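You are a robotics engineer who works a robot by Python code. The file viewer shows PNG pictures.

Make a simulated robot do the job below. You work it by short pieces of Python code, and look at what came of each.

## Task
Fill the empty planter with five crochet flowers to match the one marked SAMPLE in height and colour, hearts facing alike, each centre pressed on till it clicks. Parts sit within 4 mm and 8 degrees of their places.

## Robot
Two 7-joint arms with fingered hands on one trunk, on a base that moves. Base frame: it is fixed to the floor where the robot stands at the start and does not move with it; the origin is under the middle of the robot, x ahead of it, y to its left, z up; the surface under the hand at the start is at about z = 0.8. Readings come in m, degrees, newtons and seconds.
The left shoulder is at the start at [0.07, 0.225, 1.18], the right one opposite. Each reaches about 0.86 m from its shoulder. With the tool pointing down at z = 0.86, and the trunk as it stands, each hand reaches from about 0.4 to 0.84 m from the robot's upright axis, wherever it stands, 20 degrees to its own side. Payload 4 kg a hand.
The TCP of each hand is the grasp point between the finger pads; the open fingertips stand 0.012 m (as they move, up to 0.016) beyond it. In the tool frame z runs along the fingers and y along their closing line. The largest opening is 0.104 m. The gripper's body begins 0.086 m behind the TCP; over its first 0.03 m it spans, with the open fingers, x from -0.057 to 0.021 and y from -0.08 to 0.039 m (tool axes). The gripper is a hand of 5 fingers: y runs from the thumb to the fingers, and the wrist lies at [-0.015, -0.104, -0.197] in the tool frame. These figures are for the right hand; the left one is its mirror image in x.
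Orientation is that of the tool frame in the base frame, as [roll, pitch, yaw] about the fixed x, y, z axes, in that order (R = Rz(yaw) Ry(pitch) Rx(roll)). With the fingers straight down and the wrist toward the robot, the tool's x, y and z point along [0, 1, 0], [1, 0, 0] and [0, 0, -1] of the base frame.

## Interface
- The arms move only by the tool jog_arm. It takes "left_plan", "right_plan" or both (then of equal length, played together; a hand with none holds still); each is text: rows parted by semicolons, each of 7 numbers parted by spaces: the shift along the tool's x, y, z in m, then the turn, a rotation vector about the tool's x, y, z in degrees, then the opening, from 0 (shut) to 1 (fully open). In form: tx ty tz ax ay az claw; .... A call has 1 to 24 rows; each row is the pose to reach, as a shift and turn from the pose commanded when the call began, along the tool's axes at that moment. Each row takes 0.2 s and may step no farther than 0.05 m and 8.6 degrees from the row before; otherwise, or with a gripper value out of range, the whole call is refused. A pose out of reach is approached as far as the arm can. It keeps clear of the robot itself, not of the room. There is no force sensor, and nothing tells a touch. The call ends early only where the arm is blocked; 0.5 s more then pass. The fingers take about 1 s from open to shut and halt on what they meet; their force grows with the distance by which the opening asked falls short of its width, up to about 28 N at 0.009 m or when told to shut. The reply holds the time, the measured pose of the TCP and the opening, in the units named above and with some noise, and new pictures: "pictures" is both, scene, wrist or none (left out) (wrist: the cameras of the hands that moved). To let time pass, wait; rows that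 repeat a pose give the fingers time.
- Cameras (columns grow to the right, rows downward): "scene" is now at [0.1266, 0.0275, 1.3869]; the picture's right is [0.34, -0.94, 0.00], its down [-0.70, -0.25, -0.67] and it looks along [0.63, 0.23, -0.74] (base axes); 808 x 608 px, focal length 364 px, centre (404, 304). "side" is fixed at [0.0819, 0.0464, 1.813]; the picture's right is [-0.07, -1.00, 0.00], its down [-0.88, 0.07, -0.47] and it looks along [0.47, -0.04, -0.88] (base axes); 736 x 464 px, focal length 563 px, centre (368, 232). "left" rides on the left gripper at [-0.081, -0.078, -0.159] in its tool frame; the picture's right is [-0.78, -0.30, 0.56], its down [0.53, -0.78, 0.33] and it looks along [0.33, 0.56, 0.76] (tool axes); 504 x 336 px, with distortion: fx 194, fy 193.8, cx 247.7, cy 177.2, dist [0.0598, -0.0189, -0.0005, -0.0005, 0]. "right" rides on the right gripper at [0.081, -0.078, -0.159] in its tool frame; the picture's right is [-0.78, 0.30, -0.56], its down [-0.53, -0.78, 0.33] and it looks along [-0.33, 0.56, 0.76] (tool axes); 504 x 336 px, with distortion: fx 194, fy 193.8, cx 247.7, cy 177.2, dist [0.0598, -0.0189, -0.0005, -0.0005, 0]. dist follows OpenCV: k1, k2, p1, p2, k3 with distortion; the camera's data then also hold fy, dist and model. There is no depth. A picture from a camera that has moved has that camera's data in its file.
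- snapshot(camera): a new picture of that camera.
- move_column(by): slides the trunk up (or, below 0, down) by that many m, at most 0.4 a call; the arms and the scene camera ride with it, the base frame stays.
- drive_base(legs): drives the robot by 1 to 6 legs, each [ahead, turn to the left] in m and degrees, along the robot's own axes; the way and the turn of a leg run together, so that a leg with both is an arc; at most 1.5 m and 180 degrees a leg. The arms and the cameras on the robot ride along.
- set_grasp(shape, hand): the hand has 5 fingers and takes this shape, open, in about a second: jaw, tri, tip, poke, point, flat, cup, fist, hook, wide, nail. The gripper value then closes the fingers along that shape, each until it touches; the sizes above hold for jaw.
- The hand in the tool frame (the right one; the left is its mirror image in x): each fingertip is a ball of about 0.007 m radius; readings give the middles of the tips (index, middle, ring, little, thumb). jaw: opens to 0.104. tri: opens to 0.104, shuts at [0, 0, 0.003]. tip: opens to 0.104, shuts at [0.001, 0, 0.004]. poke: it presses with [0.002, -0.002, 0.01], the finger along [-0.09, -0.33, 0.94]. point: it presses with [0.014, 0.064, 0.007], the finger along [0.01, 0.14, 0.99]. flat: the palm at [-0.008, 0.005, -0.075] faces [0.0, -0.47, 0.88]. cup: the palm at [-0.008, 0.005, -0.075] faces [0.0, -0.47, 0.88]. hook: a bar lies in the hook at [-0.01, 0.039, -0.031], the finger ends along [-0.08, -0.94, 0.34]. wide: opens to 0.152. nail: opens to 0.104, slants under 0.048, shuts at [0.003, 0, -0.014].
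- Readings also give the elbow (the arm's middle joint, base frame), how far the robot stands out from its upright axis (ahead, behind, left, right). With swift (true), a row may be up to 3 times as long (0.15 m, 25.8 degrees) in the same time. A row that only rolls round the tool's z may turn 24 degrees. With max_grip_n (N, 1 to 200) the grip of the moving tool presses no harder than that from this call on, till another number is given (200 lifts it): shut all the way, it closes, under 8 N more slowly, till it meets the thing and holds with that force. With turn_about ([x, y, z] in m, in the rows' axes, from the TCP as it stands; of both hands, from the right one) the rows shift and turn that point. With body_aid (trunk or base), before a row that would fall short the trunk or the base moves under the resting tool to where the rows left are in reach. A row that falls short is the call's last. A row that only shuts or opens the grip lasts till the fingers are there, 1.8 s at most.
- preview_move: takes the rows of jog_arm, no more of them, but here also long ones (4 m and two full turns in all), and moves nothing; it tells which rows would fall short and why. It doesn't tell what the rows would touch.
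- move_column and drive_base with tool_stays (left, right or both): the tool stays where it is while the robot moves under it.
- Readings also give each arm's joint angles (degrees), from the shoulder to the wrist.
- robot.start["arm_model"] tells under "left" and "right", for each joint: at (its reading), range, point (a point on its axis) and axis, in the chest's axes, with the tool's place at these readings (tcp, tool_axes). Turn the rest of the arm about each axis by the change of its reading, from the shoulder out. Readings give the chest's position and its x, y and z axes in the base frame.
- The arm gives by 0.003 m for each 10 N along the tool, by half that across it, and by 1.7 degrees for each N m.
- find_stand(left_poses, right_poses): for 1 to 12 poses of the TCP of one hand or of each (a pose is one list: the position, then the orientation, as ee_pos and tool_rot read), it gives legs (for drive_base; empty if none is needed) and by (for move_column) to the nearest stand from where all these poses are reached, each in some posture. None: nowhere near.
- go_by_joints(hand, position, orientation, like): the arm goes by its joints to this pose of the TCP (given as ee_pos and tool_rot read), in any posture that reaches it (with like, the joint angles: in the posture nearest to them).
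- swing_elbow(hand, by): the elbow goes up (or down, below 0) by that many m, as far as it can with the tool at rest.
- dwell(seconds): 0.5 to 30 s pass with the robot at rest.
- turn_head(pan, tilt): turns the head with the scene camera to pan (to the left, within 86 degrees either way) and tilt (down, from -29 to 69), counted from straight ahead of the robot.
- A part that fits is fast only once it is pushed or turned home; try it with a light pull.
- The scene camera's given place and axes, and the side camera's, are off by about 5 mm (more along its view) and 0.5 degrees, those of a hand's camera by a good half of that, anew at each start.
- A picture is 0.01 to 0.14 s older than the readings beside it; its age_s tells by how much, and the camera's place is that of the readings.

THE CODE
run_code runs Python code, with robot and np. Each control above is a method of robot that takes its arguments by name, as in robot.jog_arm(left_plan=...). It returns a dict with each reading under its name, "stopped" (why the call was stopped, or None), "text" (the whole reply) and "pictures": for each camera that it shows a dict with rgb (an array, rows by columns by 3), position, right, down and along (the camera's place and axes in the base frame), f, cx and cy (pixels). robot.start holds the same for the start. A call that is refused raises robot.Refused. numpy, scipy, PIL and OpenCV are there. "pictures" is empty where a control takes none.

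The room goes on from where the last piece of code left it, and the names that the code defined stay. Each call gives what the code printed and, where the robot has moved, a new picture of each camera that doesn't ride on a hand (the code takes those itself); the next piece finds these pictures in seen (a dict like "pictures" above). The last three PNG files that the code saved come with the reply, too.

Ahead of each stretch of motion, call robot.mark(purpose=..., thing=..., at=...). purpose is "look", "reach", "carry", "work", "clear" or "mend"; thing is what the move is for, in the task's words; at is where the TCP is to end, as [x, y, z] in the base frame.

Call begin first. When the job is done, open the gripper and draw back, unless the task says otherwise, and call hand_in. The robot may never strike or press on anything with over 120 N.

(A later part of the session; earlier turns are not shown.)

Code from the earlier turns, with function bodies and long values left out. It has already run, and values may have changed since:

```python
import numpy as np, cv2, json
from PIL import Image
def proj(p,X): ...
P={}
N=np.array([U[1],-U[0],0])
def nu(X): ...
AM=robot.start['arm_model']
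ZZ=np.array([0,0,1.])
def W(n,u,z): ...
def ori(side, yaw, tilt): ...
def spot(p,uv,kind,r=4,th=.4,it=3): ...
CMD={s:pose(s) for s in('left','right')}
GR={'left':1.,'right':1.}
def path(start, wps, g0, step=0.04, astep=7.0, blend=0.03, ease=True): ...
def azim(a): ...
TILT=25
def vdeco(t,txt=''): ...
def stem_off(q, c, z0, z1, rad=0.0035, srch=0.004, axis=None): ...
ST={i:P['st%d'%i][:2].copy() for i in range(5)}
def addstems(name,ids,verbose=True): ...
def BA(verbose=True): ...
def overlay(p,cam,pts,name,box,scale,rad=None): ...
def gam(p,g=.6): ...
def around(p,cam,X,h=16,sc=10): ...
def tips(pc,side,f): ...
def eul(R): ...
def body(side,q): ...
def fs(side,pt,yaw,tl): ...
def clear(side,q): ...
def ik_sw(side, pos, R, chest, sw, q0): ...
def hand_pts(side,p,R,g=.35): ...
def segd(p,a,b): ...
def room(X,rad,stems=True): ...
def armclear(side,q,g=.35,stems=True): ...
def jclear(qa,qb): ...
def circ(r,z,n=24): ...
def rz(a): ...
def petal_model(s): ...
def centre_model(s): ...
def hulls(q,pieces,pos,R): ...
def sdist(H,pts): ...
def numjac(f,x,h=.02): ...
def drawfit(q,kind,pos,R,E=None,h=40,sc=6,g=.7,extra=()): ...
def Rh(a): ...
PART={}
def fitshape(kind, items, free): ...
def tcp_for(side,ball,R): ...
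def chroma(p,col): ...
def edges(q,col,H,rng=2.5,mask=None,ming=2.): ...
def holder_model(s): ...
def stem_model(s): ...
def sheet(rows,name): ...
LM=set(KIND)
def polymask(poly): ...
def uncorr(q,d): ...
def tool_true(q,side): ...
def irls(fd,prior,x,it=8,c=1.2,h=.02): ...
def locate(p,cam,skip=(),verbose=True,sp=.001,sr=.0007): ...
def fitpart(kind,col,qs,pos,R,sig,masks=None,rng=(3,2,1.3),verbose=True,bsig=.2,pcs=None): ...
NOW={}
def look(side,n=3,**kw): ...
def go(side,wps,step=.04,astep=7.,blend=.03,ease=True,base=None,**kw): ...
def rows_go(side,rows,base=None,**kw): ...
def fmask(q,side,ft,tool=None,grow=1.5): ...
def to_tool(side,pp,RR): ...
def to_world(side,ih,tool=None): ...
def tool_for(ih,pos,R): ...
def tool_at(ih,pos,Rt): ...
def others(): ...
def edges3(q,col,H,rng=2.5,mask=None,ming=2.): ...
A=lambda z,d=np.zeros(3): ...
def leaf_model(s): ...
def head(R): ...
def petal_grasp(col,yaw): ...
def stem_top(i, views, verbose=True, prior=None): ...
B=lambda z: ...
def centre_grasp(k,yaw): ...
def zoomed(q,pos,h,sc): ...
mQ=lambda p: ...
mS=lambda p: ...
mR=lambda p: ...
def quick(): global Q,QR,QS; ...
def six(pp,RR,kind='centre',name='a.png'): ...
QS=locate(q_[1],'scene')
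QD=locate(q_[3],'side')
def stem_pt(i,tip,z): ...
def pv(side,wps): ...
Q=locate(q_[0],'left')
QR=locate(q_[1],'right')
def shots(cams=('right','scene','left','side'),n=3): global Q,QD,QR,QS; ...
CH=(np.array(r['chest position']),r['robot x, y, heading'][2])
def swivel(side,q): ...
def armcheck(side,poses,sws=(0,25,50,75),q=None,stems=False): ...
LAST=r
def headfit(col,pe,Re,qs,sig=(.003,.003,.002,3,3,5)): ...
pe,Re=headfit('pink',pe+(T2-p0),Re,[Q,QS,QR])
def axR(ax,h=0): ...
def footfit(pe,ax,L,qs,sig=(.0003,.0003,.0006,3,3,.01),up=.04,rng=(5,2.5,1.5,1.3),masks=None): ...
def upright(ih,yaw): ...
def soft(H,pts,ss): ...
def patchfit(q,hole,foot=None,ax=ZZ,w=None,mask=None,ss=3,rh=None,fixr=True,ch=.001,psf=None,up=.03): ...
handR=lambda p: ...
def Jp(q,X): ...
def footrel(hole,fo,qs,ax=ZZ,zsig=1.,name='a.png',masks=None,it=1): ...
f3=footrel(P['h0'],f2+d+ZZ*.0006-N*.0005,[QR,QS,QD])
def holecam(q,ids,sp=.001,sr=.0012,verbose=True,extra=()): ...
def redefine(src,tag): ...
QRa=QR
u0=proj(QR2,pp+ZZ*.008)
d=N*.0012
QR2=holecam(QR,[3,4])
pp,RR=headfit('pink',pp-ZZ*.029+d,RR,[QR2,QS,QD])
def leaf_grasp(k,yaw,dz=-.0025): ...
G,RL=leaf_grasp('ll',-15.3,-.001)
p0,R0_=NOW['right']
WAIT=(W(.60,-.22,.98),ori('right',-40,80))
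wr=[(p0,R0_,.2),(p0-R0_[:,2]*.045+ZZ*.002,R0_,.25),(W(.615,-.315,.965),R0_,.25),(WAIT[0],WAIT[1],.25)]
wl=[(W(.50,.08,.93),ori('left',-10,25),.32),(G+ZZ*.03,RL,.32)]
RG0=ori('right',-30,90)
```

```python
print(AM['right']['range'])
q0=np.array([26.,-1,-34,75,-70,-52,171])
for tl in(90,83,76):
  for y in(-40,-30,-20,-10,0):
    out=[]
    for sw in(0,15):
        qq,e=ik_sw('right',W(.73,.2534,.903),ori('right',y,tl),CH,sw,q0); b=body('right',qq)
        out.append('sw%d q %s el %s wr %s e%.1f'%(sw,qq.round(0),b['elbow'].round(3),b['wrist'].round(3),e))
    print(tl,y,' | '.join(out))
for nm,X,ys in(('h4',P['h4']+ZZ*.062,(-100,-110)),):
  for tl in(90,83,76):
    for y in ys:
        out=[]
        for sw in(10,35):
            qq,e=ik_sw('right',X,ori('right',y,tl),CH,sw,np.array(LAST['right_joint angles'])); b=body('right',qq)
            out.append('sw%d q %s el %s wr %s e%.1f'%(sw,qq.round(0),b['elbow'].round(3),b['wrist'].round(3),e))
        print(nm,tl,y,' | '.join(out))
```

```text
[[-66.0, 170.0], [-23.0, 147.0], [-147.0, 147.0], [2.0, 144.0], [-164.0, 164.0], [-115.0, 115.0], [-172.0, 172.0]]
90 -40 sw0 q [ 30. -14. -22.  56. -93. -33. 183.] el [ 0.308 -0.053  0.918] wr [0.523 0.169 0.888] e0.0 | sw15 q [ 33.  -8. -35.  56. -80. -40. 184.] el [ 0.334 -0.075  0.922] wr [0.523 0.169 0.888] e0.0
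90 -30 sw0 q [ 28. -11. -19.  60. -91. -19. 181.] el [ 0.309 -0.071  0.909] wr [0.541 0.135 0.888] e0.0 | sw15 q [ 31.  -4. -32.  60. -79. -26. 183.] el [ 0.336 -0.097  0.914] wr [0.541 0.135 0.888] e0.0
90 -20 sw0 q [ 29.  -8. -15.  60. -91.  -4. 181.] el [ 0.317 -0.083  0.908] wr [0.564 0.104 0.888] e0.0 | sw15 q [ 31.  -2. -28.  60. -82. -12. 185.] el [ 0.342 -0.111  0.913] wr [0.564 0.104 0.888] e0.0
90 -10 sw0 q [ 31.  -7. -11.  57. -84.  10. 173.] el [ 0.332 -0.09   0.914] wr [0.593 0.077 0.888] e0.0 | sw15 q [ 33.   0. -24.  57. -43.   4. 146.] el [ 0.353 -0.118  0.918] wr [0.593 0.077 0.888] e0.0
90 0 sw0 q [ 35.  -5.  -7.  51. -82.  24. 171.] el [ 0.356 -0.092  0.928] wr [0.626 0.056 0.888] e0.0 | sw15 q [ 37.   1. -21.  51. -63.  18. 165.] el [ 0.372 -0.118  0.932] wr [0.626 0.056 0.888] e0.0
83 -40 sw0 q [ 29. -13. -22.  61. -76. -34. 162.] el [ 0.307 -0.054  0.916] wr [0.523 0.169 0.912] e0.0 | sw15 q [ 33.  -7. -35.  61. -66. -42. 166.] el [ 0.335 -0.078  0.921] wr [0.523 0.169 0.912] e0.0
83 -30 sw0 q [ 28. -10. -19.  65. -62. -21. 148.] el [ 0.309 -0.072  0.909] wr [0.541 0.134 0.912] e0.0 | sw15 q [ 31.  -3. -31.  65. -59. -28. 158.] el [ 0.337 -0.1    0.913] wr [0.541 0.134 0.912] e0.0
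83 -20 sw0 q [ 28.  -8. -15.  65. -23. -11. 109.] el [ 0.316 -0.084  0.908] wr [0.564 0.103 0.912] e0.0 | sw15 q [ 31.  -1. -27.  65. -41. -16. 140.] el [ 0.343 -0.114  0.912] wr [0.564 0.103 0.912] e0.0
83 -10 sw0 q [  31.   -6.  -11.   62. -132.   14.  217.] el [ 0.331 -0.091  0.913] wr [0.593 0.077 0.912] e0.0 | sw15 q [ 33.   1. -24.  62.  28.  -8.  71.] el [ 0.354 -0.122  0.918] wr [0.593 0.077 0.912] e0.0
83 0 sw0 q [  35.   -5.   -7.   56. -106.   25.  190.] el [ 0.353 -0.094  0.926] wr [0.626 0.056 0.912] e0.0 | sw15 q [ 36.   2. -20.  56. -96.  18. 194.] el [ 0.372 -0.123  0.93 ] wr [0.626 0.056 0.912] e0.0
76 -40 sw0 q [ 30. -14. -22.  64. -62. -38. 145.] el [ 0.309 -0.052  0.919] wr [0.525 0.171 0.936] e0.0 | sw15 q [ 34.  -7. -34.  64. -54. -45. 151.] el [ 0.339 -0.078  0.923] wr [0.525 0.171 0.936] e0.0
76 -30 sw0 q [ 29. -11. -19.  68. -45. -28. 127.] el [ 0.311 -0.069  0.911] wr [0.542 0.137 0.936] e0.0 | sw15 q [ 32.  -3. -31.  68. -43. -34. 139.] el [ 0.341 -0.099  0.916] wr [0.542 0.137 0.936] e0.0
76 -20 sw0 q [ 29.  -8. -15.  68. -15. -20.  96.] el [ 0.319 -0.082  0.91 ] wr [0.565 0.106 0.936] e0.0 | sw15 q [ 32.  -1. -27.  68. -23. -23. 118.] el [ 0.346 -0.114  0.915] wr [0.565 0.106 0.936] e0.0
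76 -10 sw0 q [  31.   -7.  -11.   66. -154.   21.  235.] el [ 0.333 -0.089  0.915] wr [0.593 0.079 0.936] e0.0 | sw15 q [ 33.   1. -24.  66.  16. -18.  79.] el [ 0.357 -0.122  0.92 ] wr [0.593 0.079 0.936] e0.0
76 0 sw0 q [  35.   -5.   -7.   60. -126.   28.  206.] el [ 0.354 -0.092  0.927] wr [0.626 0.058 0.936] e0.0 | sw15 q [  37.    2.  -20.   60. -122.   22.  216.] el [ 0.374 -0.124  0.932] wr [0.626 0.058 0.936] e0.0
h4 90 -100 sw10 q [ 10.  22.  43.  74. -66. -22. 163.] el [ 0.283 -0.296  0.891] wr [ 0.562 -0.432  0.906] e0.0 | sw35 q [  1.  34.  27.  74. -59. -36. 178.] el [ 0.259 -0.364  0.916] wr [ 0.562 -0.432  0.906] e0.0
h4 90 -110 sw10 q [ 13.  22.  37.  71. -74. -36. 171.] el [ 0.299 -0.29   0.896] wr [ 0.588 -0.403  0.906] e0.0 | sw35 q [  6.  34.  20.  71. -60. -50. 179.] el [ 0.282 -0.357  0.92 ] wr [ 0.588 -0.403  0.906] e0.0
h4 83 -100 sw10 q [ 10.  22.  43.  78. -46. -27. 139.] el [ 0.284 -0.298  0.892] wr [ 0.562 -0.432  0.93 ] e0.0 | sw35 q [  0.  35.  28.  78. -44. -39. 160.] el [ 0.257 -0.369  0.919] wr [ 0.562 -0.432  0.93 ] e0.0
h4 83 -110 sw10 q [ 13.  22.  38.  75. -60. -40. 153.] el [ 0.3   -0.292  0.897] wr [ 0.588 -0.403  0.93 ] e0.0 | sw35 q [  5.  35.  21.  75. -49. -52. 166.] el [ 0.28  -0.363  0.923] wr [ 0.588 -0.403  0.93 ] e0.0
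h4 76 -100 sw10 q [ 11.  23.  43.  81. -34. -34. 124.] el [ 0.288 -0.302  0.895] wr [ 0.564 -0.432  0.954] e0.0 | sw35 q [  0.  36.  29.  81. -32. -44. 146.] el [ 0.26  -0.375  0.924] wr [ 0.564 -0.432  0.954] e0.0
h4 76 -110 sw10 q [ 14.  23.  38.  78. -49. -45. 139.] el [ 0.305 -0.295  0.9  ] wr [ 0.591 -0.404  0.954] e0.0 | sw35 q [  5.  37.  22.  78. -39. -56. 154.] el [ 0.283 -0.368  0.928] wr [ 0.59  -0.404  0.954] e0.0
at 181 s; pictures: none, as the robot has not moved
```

```python
WAIT=(W(.60,-.22,.98),ori('right',-40,76))
wr=[(p0-R0_[:,2]*.045+ZZ*.002,R0_,.25),(W(.615,-.315,.965),R0_,.25),(WAIT[0],WAIT[1],.25)]
robot.mark(purpose='clear',thing='pink flower',at=WAIT[0].tolist())
rr=[(p0,R0_,.2)]+path((p0,R0_),wr,.2,.03,7.,.03)
r=rows_go('right',rr)
robot.mark(purpose='reach',thing='loose leaf',at=G.tolist())
r=go('left',wl,blend=.06)
LM.discard('ll')
shots()
pp,RR=headfit('pink',pp,RR,[QS,QD,QR])
lf,Rl,El=fitpart('leaf','green',[Q,QS],*PART['ll'],[.002,.002,.002,3,3,5],masks=[fmask(Q,'left',np.array(r['left_fingertips'])),None])
sheet([[drawfit(Q,None,lf,Rl,h=50,sc=6),drawfit(Q,'leaf',lf,Rl,h=50,sc=6)],[drawfit(QS,'leaf',lf,Rl,h=25,sc=12),drawfit(QR,None,pp,Rl,h=60,sc=5)]],'a.png')
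```

```text
right nuz [ 0.5993 -0.2196  0.9773] yaw -39.9  err vs cmd mm [-0.7  0.4 -2.7] deg 0.30 gap 0.0248 q [-41.5, 48.7, 23.6, 131.0, -9.3, -27.7, 144.1] elbow [ 0.1344 -0.4726  1.0152] t 184.2 rows 9
left nuz [ 0.4336 -0.0639  0.8475] yaw -15.2  err vs cmd mm [-0.7 -0.5  0.3] deg 0.24 gap 0.0339 q [33.5, 4.0, -66.9, 106.7, 25.1, -70.8, 51.3] elbow [0.1995 0.2993 0.9177] t 187.4 rows 14
right true [ 0.6004 -0.2197  0.9788] minus cmd [ 0.4  0.3 -1.2] deg 0.26 d [-1.4 -1.1  0. ]
left true [ 0.4334 -0.0641  0.846 ] minus cmd [-0.9 -0.8 -1.2] deg 0.23 d [0.5 0.7 1.2]
petal nuz [ 0.7008 -0.2996  0.9869] head 46.2 axis [0.    0.002 1.   ] n [65, 69, 80] rms 0.33 sd [0.31 0.11 0.2  0.34 0.43 0.45] bias [ 0.18 -0.16  0.23]
leaf nuz [ 0.4312 -0.0742  0.8162] head 74.6 axis [-0.013 -0.004  1.   ] n [107, 65] rms 0.24 sd [0.43 0.1  1.08 1.03 0.93 0.26] bias [-0.31 -0.27]
at 187 s; pictures: scene, side, a.png
```

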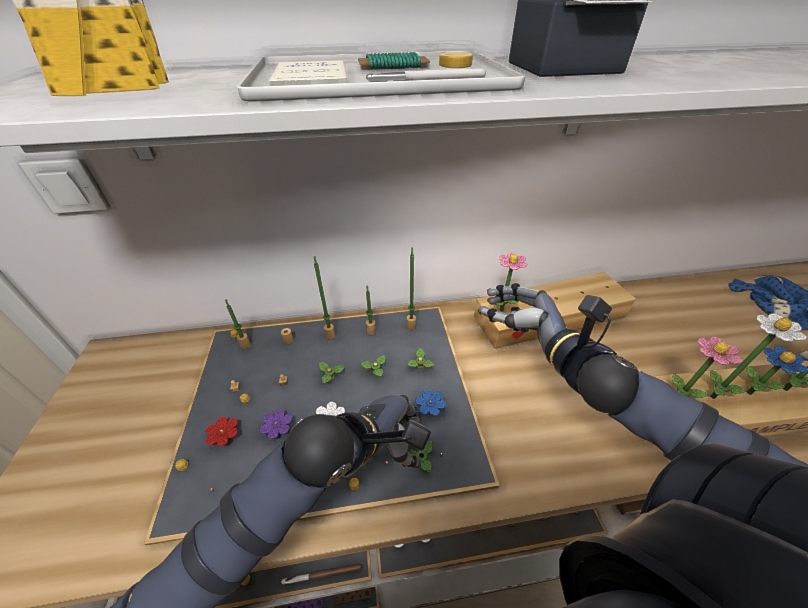

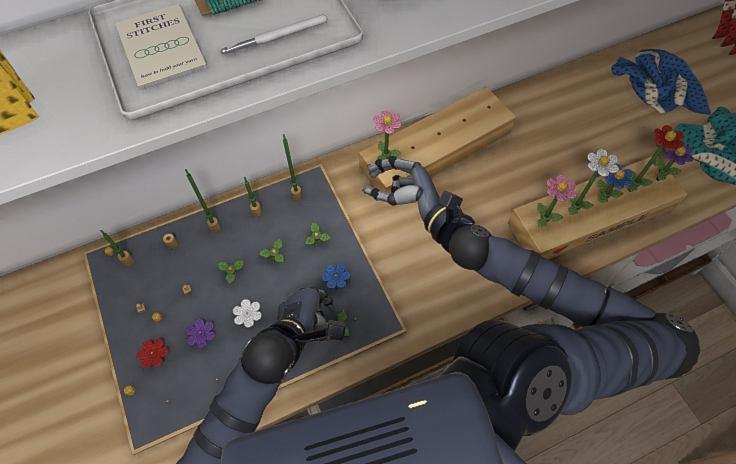

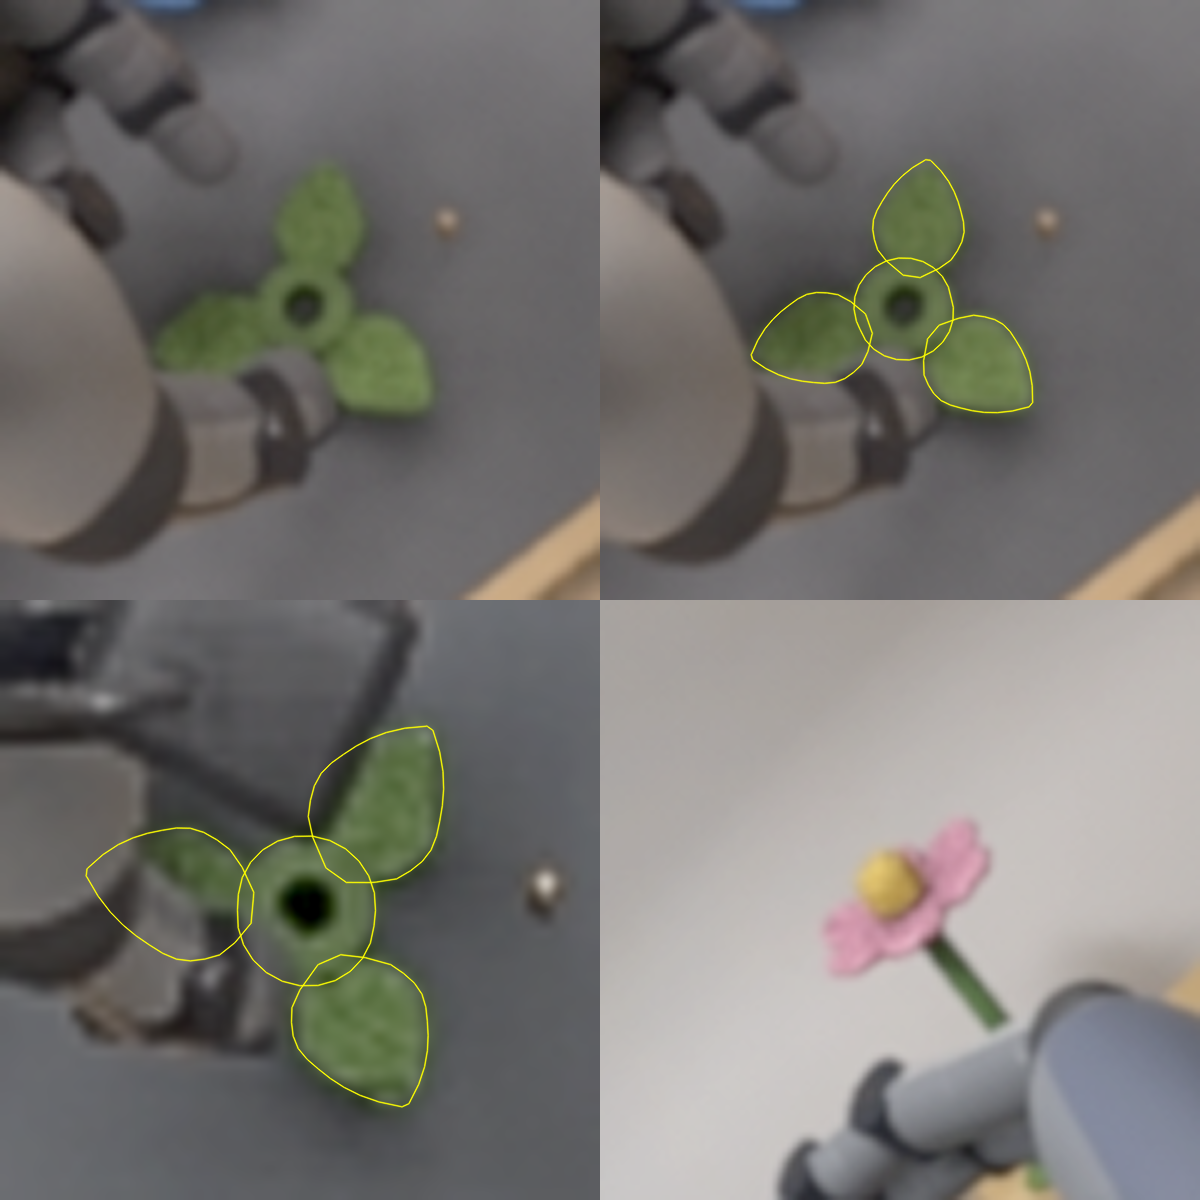

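```python
FLW={'pink':(pp,RR)}
G,RL=leaf_grasp('ll',-15.3,-.0008)
robot.mark(purpose='reach',thing='loose leaf',at=G.tolist())
r=go('left',[(G,RL,.32)],step=.012)
shots(('left','scene'))
lf,Rl,El=fitpart('leaf','green',[Q],*PART['ll'],[.001,.001,.0005,3,3,5],masks=[fmask(Q,'left',np.array(r['left_fingertips']))])
ft=np.array(r['left_fingertips']); print([nu(NOW['left'][0]+NOW['left'][1]@(f_+[-.001,0,-.001])) for f_ in ft[[0,4]]])
sheet([[drawfit(Q,None,lf,Rl,h=50,sc=6),drawfit(Q,'leaf',lf,Rl,h=50,sc=6)]],'a.png')
```

```text
left nuz [ 0.4344 -0.0633  0.8211] yaw -15.2  err vs cmd mm [0.1 0.1 3.8] deg 0.13 gap 0.0342 q [31.6, 5.0, -67.8, 103.9, 23.9, -66.5, 50.0] elbow [0.1877 0.3015 0.9065] t 188.5 rows 4
left true [ 0.4337 -0.0629  0.8194] minus cmd [-0.6  0.5  2.1] deg 0.12 d [0.3 1.5 1. ]
leaf nuz [ 0.4309 -0.0743  0.8164] head 74.5 axis [-0.014  0.015  1.   ] n [157] rms 0.28 sd [0.2  0.08 0.46 0.85 0.77 0.25] bias [-0.27]
[array([ 0.4558, -0.0714,  0.8168]), array([ 0.4088, -0.0573,  0.8172])]
at 189 s; pictures: scene, side, a.png
```

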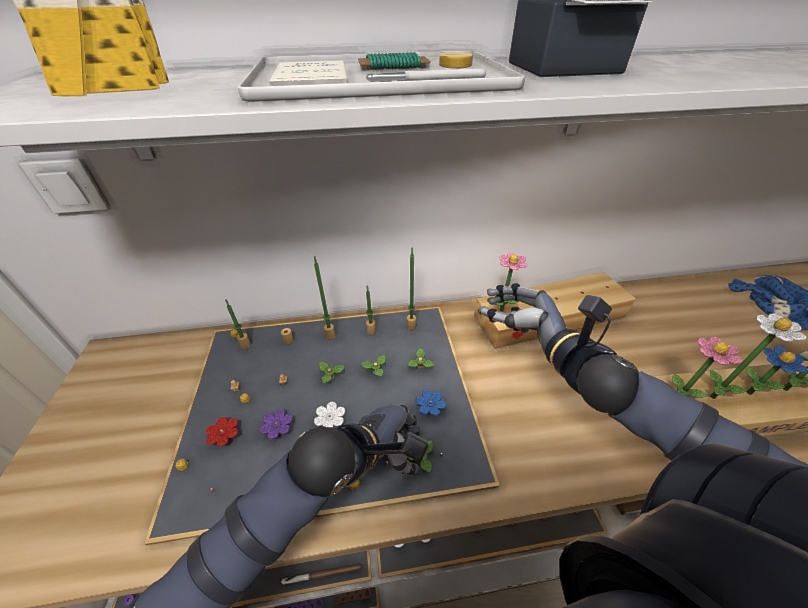

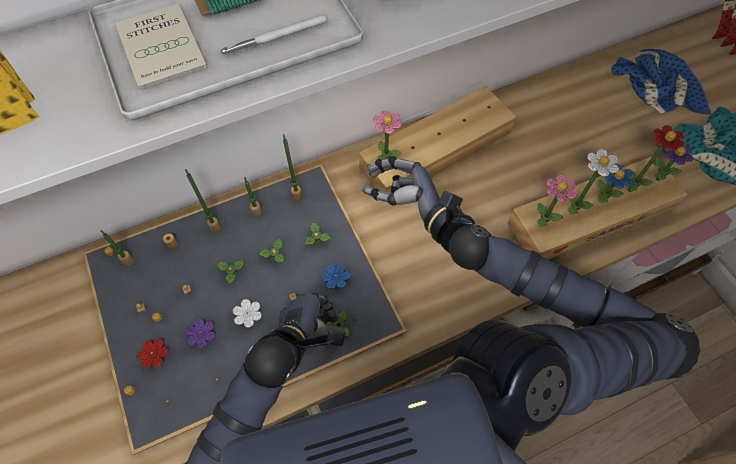

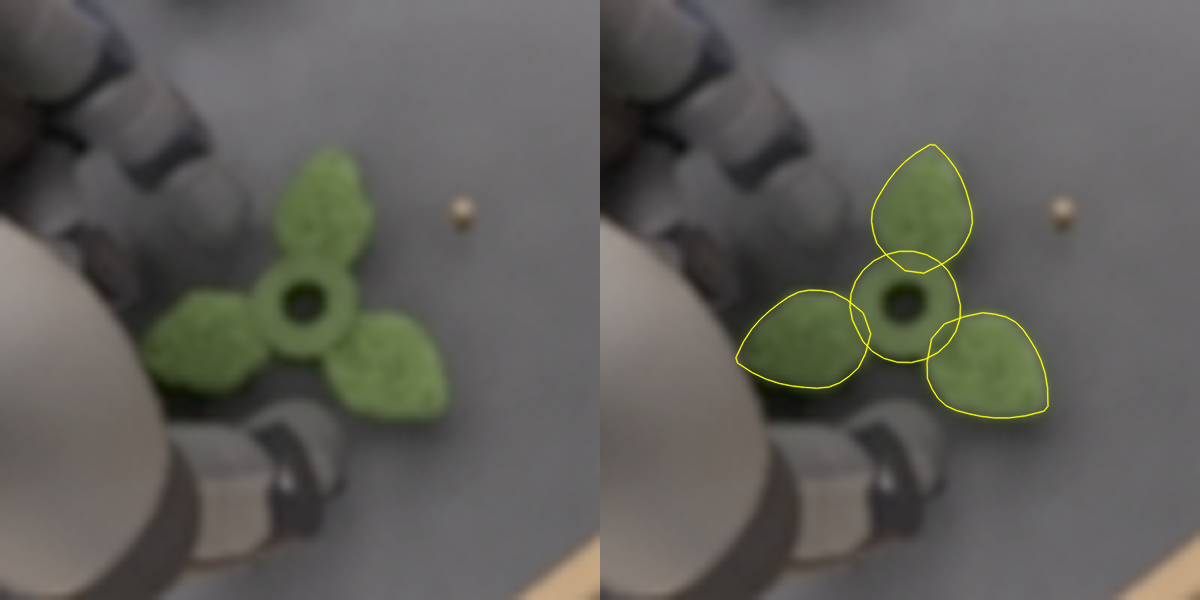

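```python
Gc=G+ZZ*.0016
r=rows_go('left',[(Gc,RL,.32),(Gc,RL,0)],base=CMD['left'],max_grip_n=5)
print(r['left_fingertips'])
robot.mark(purpose='carry',thing='leaf',at=np.r_[ST[0],.875].tolist())
r=rows_go('left',[(Gc+ZZ*z,RL,0) for z in(.004,.012,.022,.035)],base=CMD['left'])
shots(('left','scene'))
lf,Rl,El=fitpart('leaf','green',[Q,QS],PART['ll'][0]+ZZ*.034,PART['ll'][1],[.002,.002,.003,6,6,6],masks=[fmask(Q,'left',np.array(r['left_fingertips'])),None],rng=(5,3,2,1.3))
print(to_tool('left',lf,Rl)[0])
sheet([[drawfit(Q,None,lf,Rl,h=50,sc=6),drawfit(Q,'leaf',lf,Rl,h=50,sc=6)]],'a.png')
```

```text
left nuz [ 0.4346 -0.0634  0.8212] yaw -15.2  err vs cmd mm [ 0.3 -0.   2.2] deg 0.15 gap 0.0204 q [31.6, 4.9, -67.8, 104.0, 23.9, -66.6, 50.0] elbow [0.1877 0.3015 0.9065] t 189.4 rows 2
[[-0.0009, 0.0165, 0.0036], [0.0082, -0.0038, -0.0474], [0.0247, -0.0075, -0.0546], [0.0356, -0.0078, -0.0612], [0.0002, -0.0189, 0.0031]]
left nuz [ 0.4344 -0.061   0.8554] yaw -15.1  err vs cmd mm [0.2 2.4 1.5] deg 0.22 gap 0.0 q [33.9, 3.8, -66.0, 107.3, 25.7, -72.0, 51.0] elbow [0.1967 0.2947 0.9151] t 190.7 rows 4
left true [ 0.4348 -0.0623  0.8542] minus cmd [0.5 1.1 0.2] deg 0.18 d [ 1.1 -0.4  1.5]
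leaf nuz [ 0.428  -0.0789  0.8473] head 78.8 axis [0.558 0.303 0.773] n [17, 19] rms 0.39 sd [0.98 0.21 2.2  1.64 1.03 1.1 ] bias [-0.14 -0.24]
[-0.0132 -0.0022  0.0137]
at 191 s; pictures: scene, side, a.png
```

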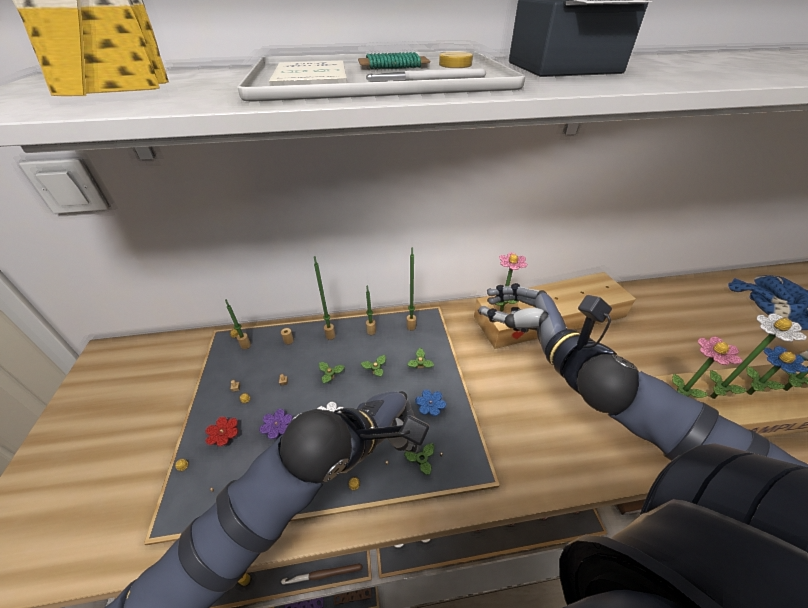

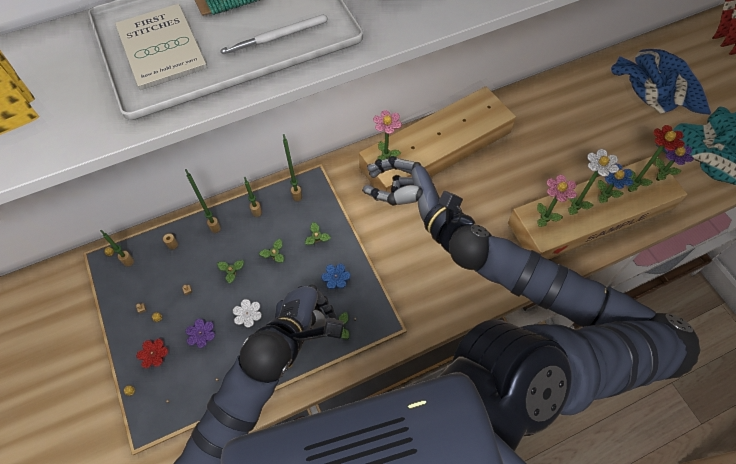

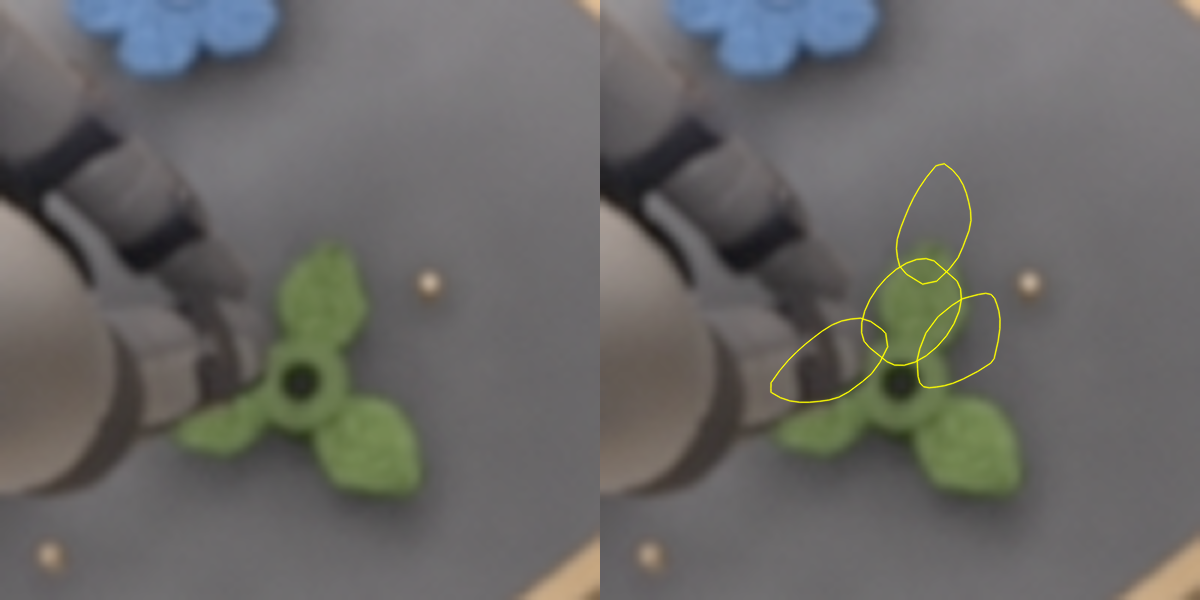

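```python
lf,Rl,El=fitpart('leaf','green',[Q,QS],*PART['ll'],[.002,.002,.0005,3,3,6],masks=[fmask(Q,'left',np.array(r['left_fingertips'])),None],rng=(4,2,1.3))
for tl in(0,10):
    RN=ori('left',-15.3,tl); Gn=lf+azim(74.7)*.008
    print(tl,pv('left',[(Gn+ZZ*.03,RN,.28),(Gn-ZZ*.005,RN,.28),(Gn+ZZ*.04,RN,0),(W(.62,.2,.95),ori('left',-2,tl),0),(W(.73,.26,.955),ori('left',-2,tl),0),(W(.73,.26,.90),ori('left',-2,tl),0)]))
    for X,y in((Gn,-15.3),(W(.73,.26,.955),-2),(W(.73,.26,.90),-2)):
        qq,e=ik_sw('left',X,ori('left',y,tl),CH,30,np.array(LAST['left_joint angles'])); print(qq.round(0),round(e,1),body('left',qq)['elbow'])
```

```text
leaf nuz [ 0.428  -0.0744  0.8159] head 70.0 axis [0.017 0.032 0.999] n [94, 88] rms 0.24 sd [0.2  0.08 0.46 1.01 0.81 0.24] bias [-0.39 -0.27]
0 every row is in reach
[ 31.  -7. -74. 100.   3. -87.  44.] 0.0 [0.1979 0.2344 0.9078]
[ 69.  -4. -34.  43.  28. -69.   5.] 0.0 [0.324  0.3033 1.0839]
[ 65.  -5. -35.  39.  28. -62.   4.] 0.0 [0.3178 0.2983 1.0639]
10 every row is in reach
[ 30.  -3. -70. 103.  10. -80.  46.] 0.0 [0.1884 0.2571 0.9032]
[ 70.  -2. -33.  39.  39. -67.   3.] 0.0 [0.3221 0.3161 1.0884]
[ 67.  -3. -34.  35.  40. -60.   1.] 0.0 [0.3174 0.31   1.07  ]
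at 191 s; pictures: scene, side
```

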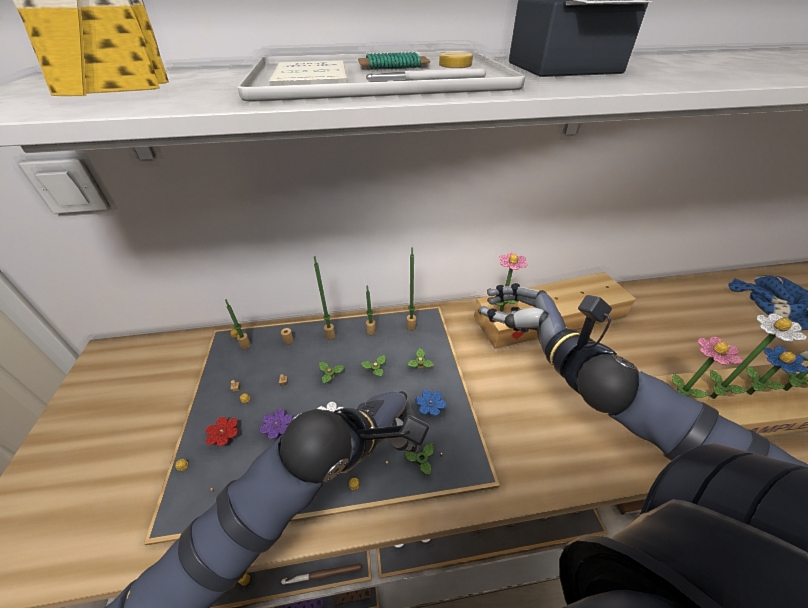

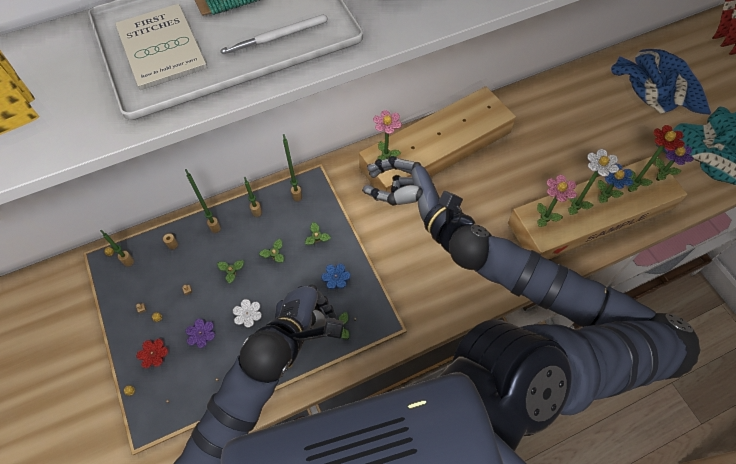

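```python
PART['ll']=(lf,Rl); RN=ori('left',-20,0); Gn=lf+azim(70)*.008
robot.mark(purpose='mend',thing='loose leaf',at=(Gn-ZZ*.008).tolist())
r=robot.set_grasp(shape='nail',hand='left'); GR['left']=1.; print(r['left_fingertips'])
r=go('left',[(Gn+ZZ*.018-RN[:,0]*(-.003),RN,.28)])
shots(('left','scene'))
ft=np.array(r['left_fingertips']); print(ft)
tp,tR=NOW['left']; cc=[tp+tR@f_+circ(.007,0) for f_ in ft[[0,4]]]
sheet([[drawfit(Q,None,lf,Rl,h=60,sc=8),drawfit(Q,None,lf,Rl,h=60,sc=8,extra=cc)]],'a.png')
```

```text
[[0.0004, 0.0532, 0.0037], [0.0089, -0.0043, -0.048], [0.0257, -0.0067, -0.0563], [0.0354, -0.009, -0.0631], [-0.0002, -0.0569, 0.0025]]
left nuz [ 0.4317 -0.0654  0.8358] yaw -19.9  err vs cmd mm [-0.  -1.3  1.9] deg 0.22 gap 0.0339 q [43.9, -3.3, -80.8, 103.2, 15.8, -85.5, 51.8] elbow [0.2482 0.2719 0.9505] t 193.3 rows 6
left true [ 0.431  -0.0646  0.8351] minus cmd [-0.7 -0.5  1.2] deg 0.22 d [0.3 1.2 0.2]
[[-0.0022  0.0222 -0.0146]
 [ 0.0077 -0.0038 -0.0474]
 [ 0.0257 -0.0067 -0.0563]
 [ 0.0363 -0.0082 -0.0619]
 [-0.001  -0.0237 -0.0156]]
at 193 s; pictures: scene, side, a.png
```

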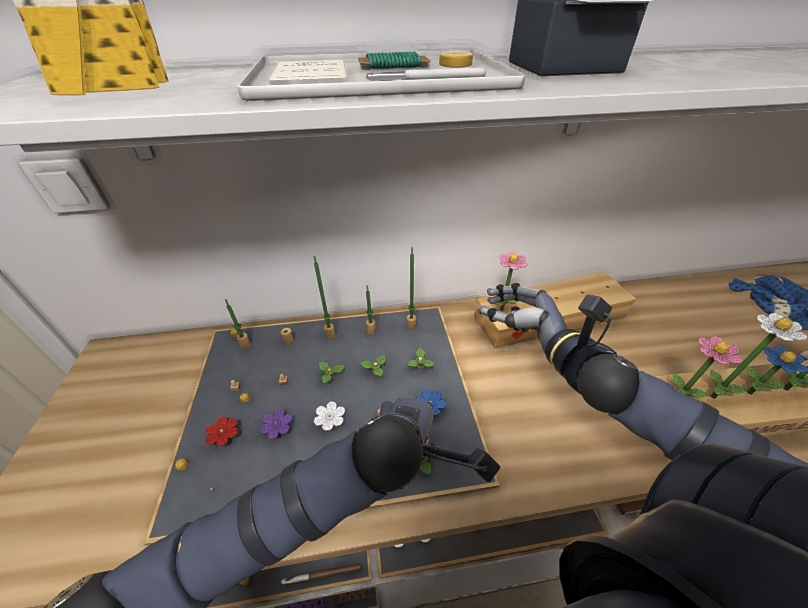

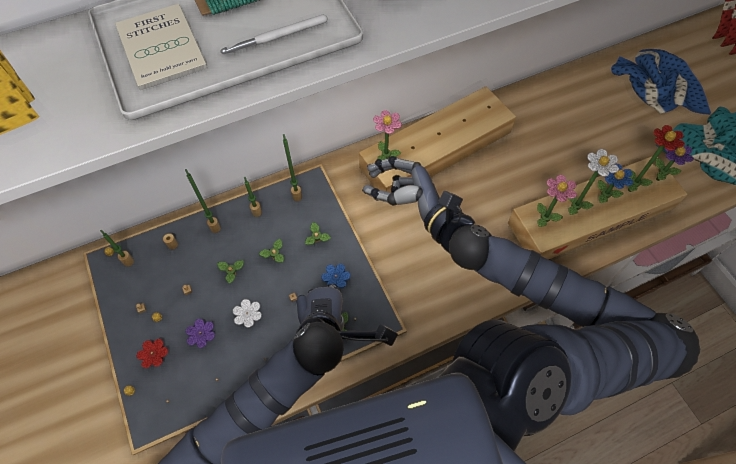

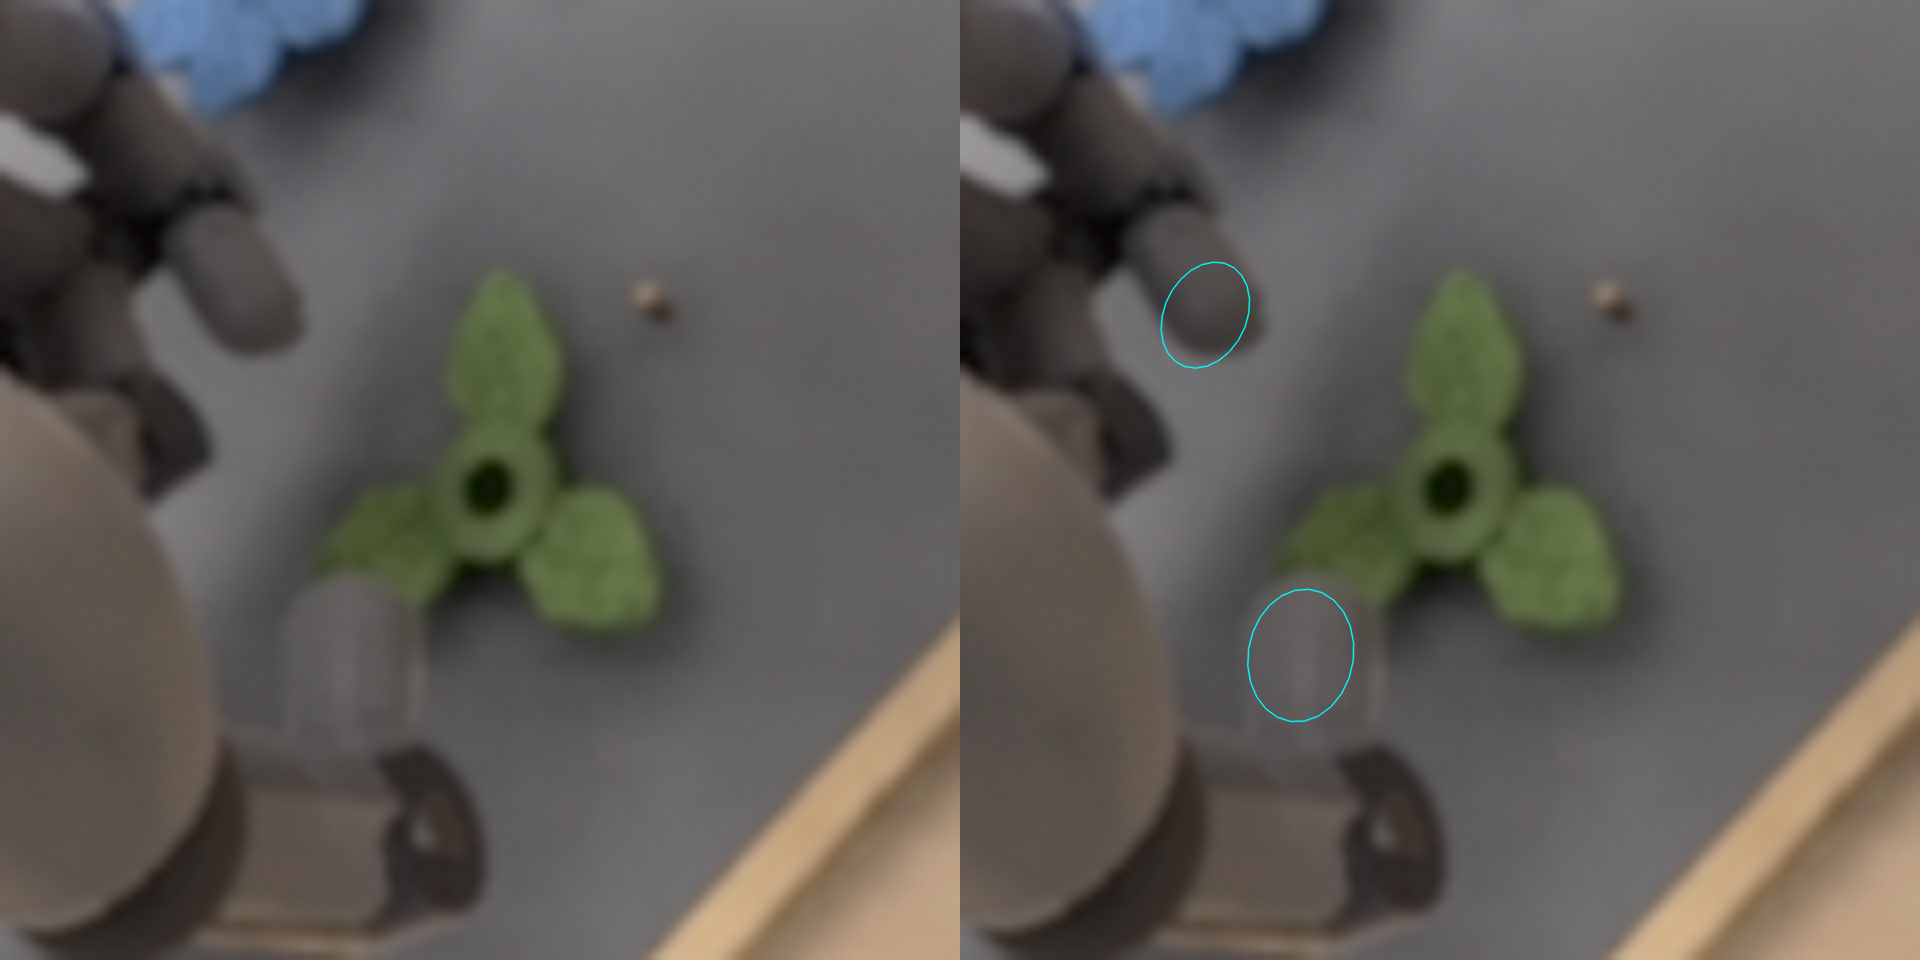

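```python
Tn=Gn+RN[:,0]*.003; Tn[2]=.800
robot.mark(purpose='reach',thing='loose leaf',at=Tn.tolist())
r=rows_go('left',[(Tn+ZZ*z,RN,.28) for z in(.026,.015,.007,.0025,0)]+[(Tn,RN,0)],max_grip_n=5)
shots(('left',))
ft=np.array(r['left_fingertips']); print(ft[[0,4]])
lf2,Rl2,El=fitpart('leaf','green',[Q],lf,Rl,[.002,.002,.002,6,6,6],rng=(5,3,2,1.3))
sheet([[drawfit(Q,None,lf,Rl,h=50,sc=8),drawfit(Q,'leaf',lf2,Rl2,h=50,sc=8)]],'a.png')
```

```text
left nuz [ 0.4332 -0.064   0.8016] yaw -20.4  err vs cmd mm [1.5 0.  1.6] deg 0.46 gap 0.013 q [45.3, -1.7, -86.1, 99.9, 15.9, -79.1, 55.5] elbow [0.2516 0.2803 0.954 ] t 195.6 rows 6
left true [ 0.4321 -0.0642  0.8011] minus cmd [ 0.4 -0.1  1.1] deg 0.45 d [ 1.1  0.8 -0.3]
[[-0.0025  0.012  -0.0132]
 [-0.0018 -0.016  -0.0148]]
leaf nuz [ 0.4275 -0.0748  0.8159] head 69.9 axis [-0.002  0.022  1.   ] n [140] rms 0.33 sd [0.5  0.44 0.97 0.61 0.57 0.25] bias [-0.24]
at 196 s; pictures: scene, side, a.png
```

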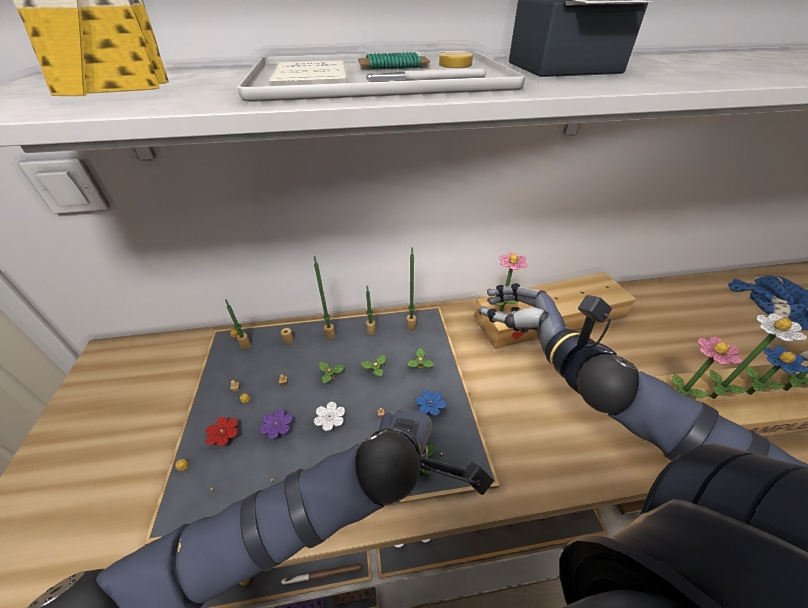

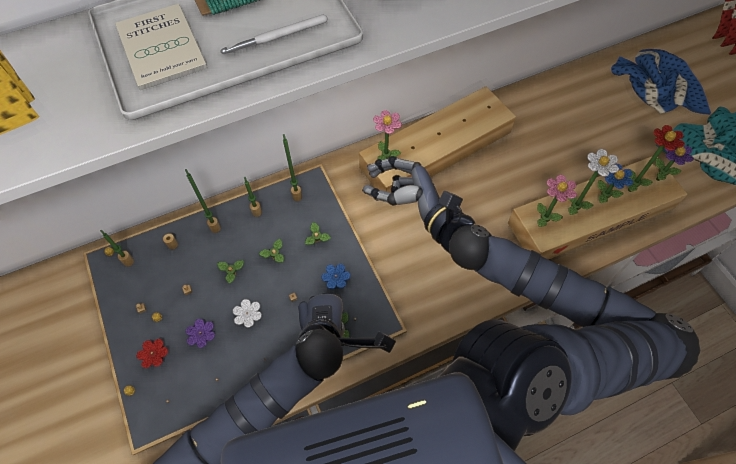

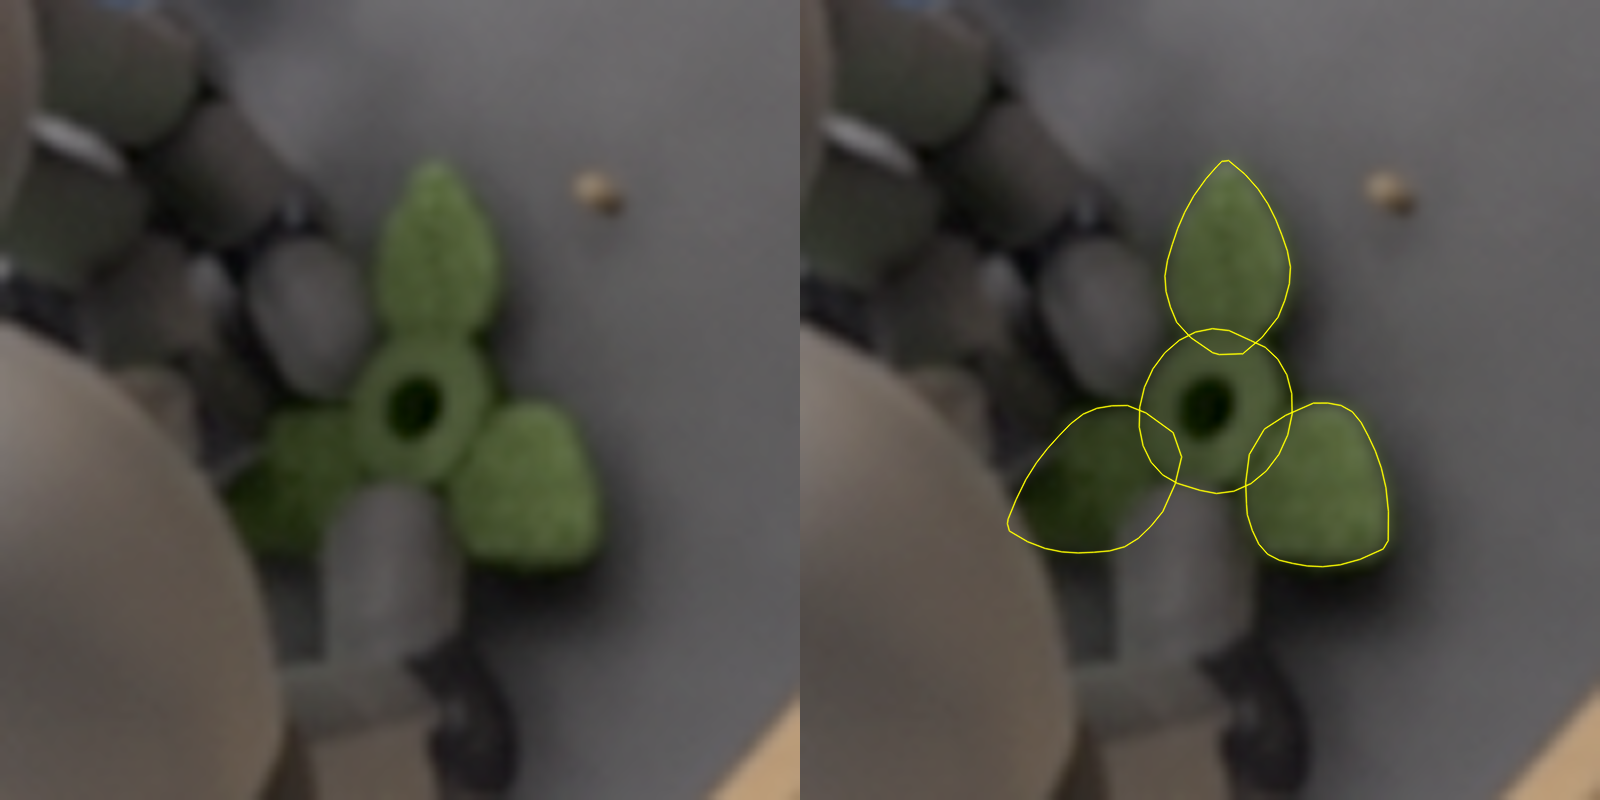

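```python
robot.mark(purpose='carry',thing='leaf',at=np.r_[ST[0],.89].tolist())
r=rows_go('left',[(Tn+ZZ*z,RN,0) for z in(.004,.011,.019,.027,.035)],base=CMD['left'])
shots(('left',))
ft=np.array(r['left_fingertips']); print(ft[[0,4]])
lf2,Rl2,El=fitpart('leaf','green',[Q],lf+ZZ*.034,Rl,[.002,.002,.002,8,8,6],rng=(5,3,2,1.3))
IH=to_tool('left',lf2,Rl2); print(IH[0])
sheet([[drawfit(Q,None,lf2,Rl,h=50,sc=8),drawfit(Q,'leaf',lf2,Rl2,h=50,sc=8)]],'a.png')
```

```text
left nuz [ 0.4318 -0.065   0.8355] yaw -20.5  err vs cmd mm [ 0.1 -0.9  0.5] deg 0.56 gap 0.0092 q [50.4, -2.5, -86.0, 102.9, 20.4, -82.9, 57.8] elbow [0.2697 0.2848 0.9774] t 196.9 rows 5
left true [ 0.4318 -0.0647  0.8343] minus cmd [ 0.1 -0.6 -0.7] deg 0.52 d [0.5 0.7 1. ]
[[-0.0034  0.0102 -0.0142]
 [-0.0033 -0.0137 -0.0158]]
leaf nuz [ 0.4263 -0.0774  0.851 ] head 71.4 axis [0.01  0.12  0.993] n [136] rms 0.44 sd [0.48 0.42 0.91 0.5  0.5  0.25] bias [-0.14]
[-0.0139 -0.0008 -0.0167]
at 197 s; pictures: scene, side, a.png
```

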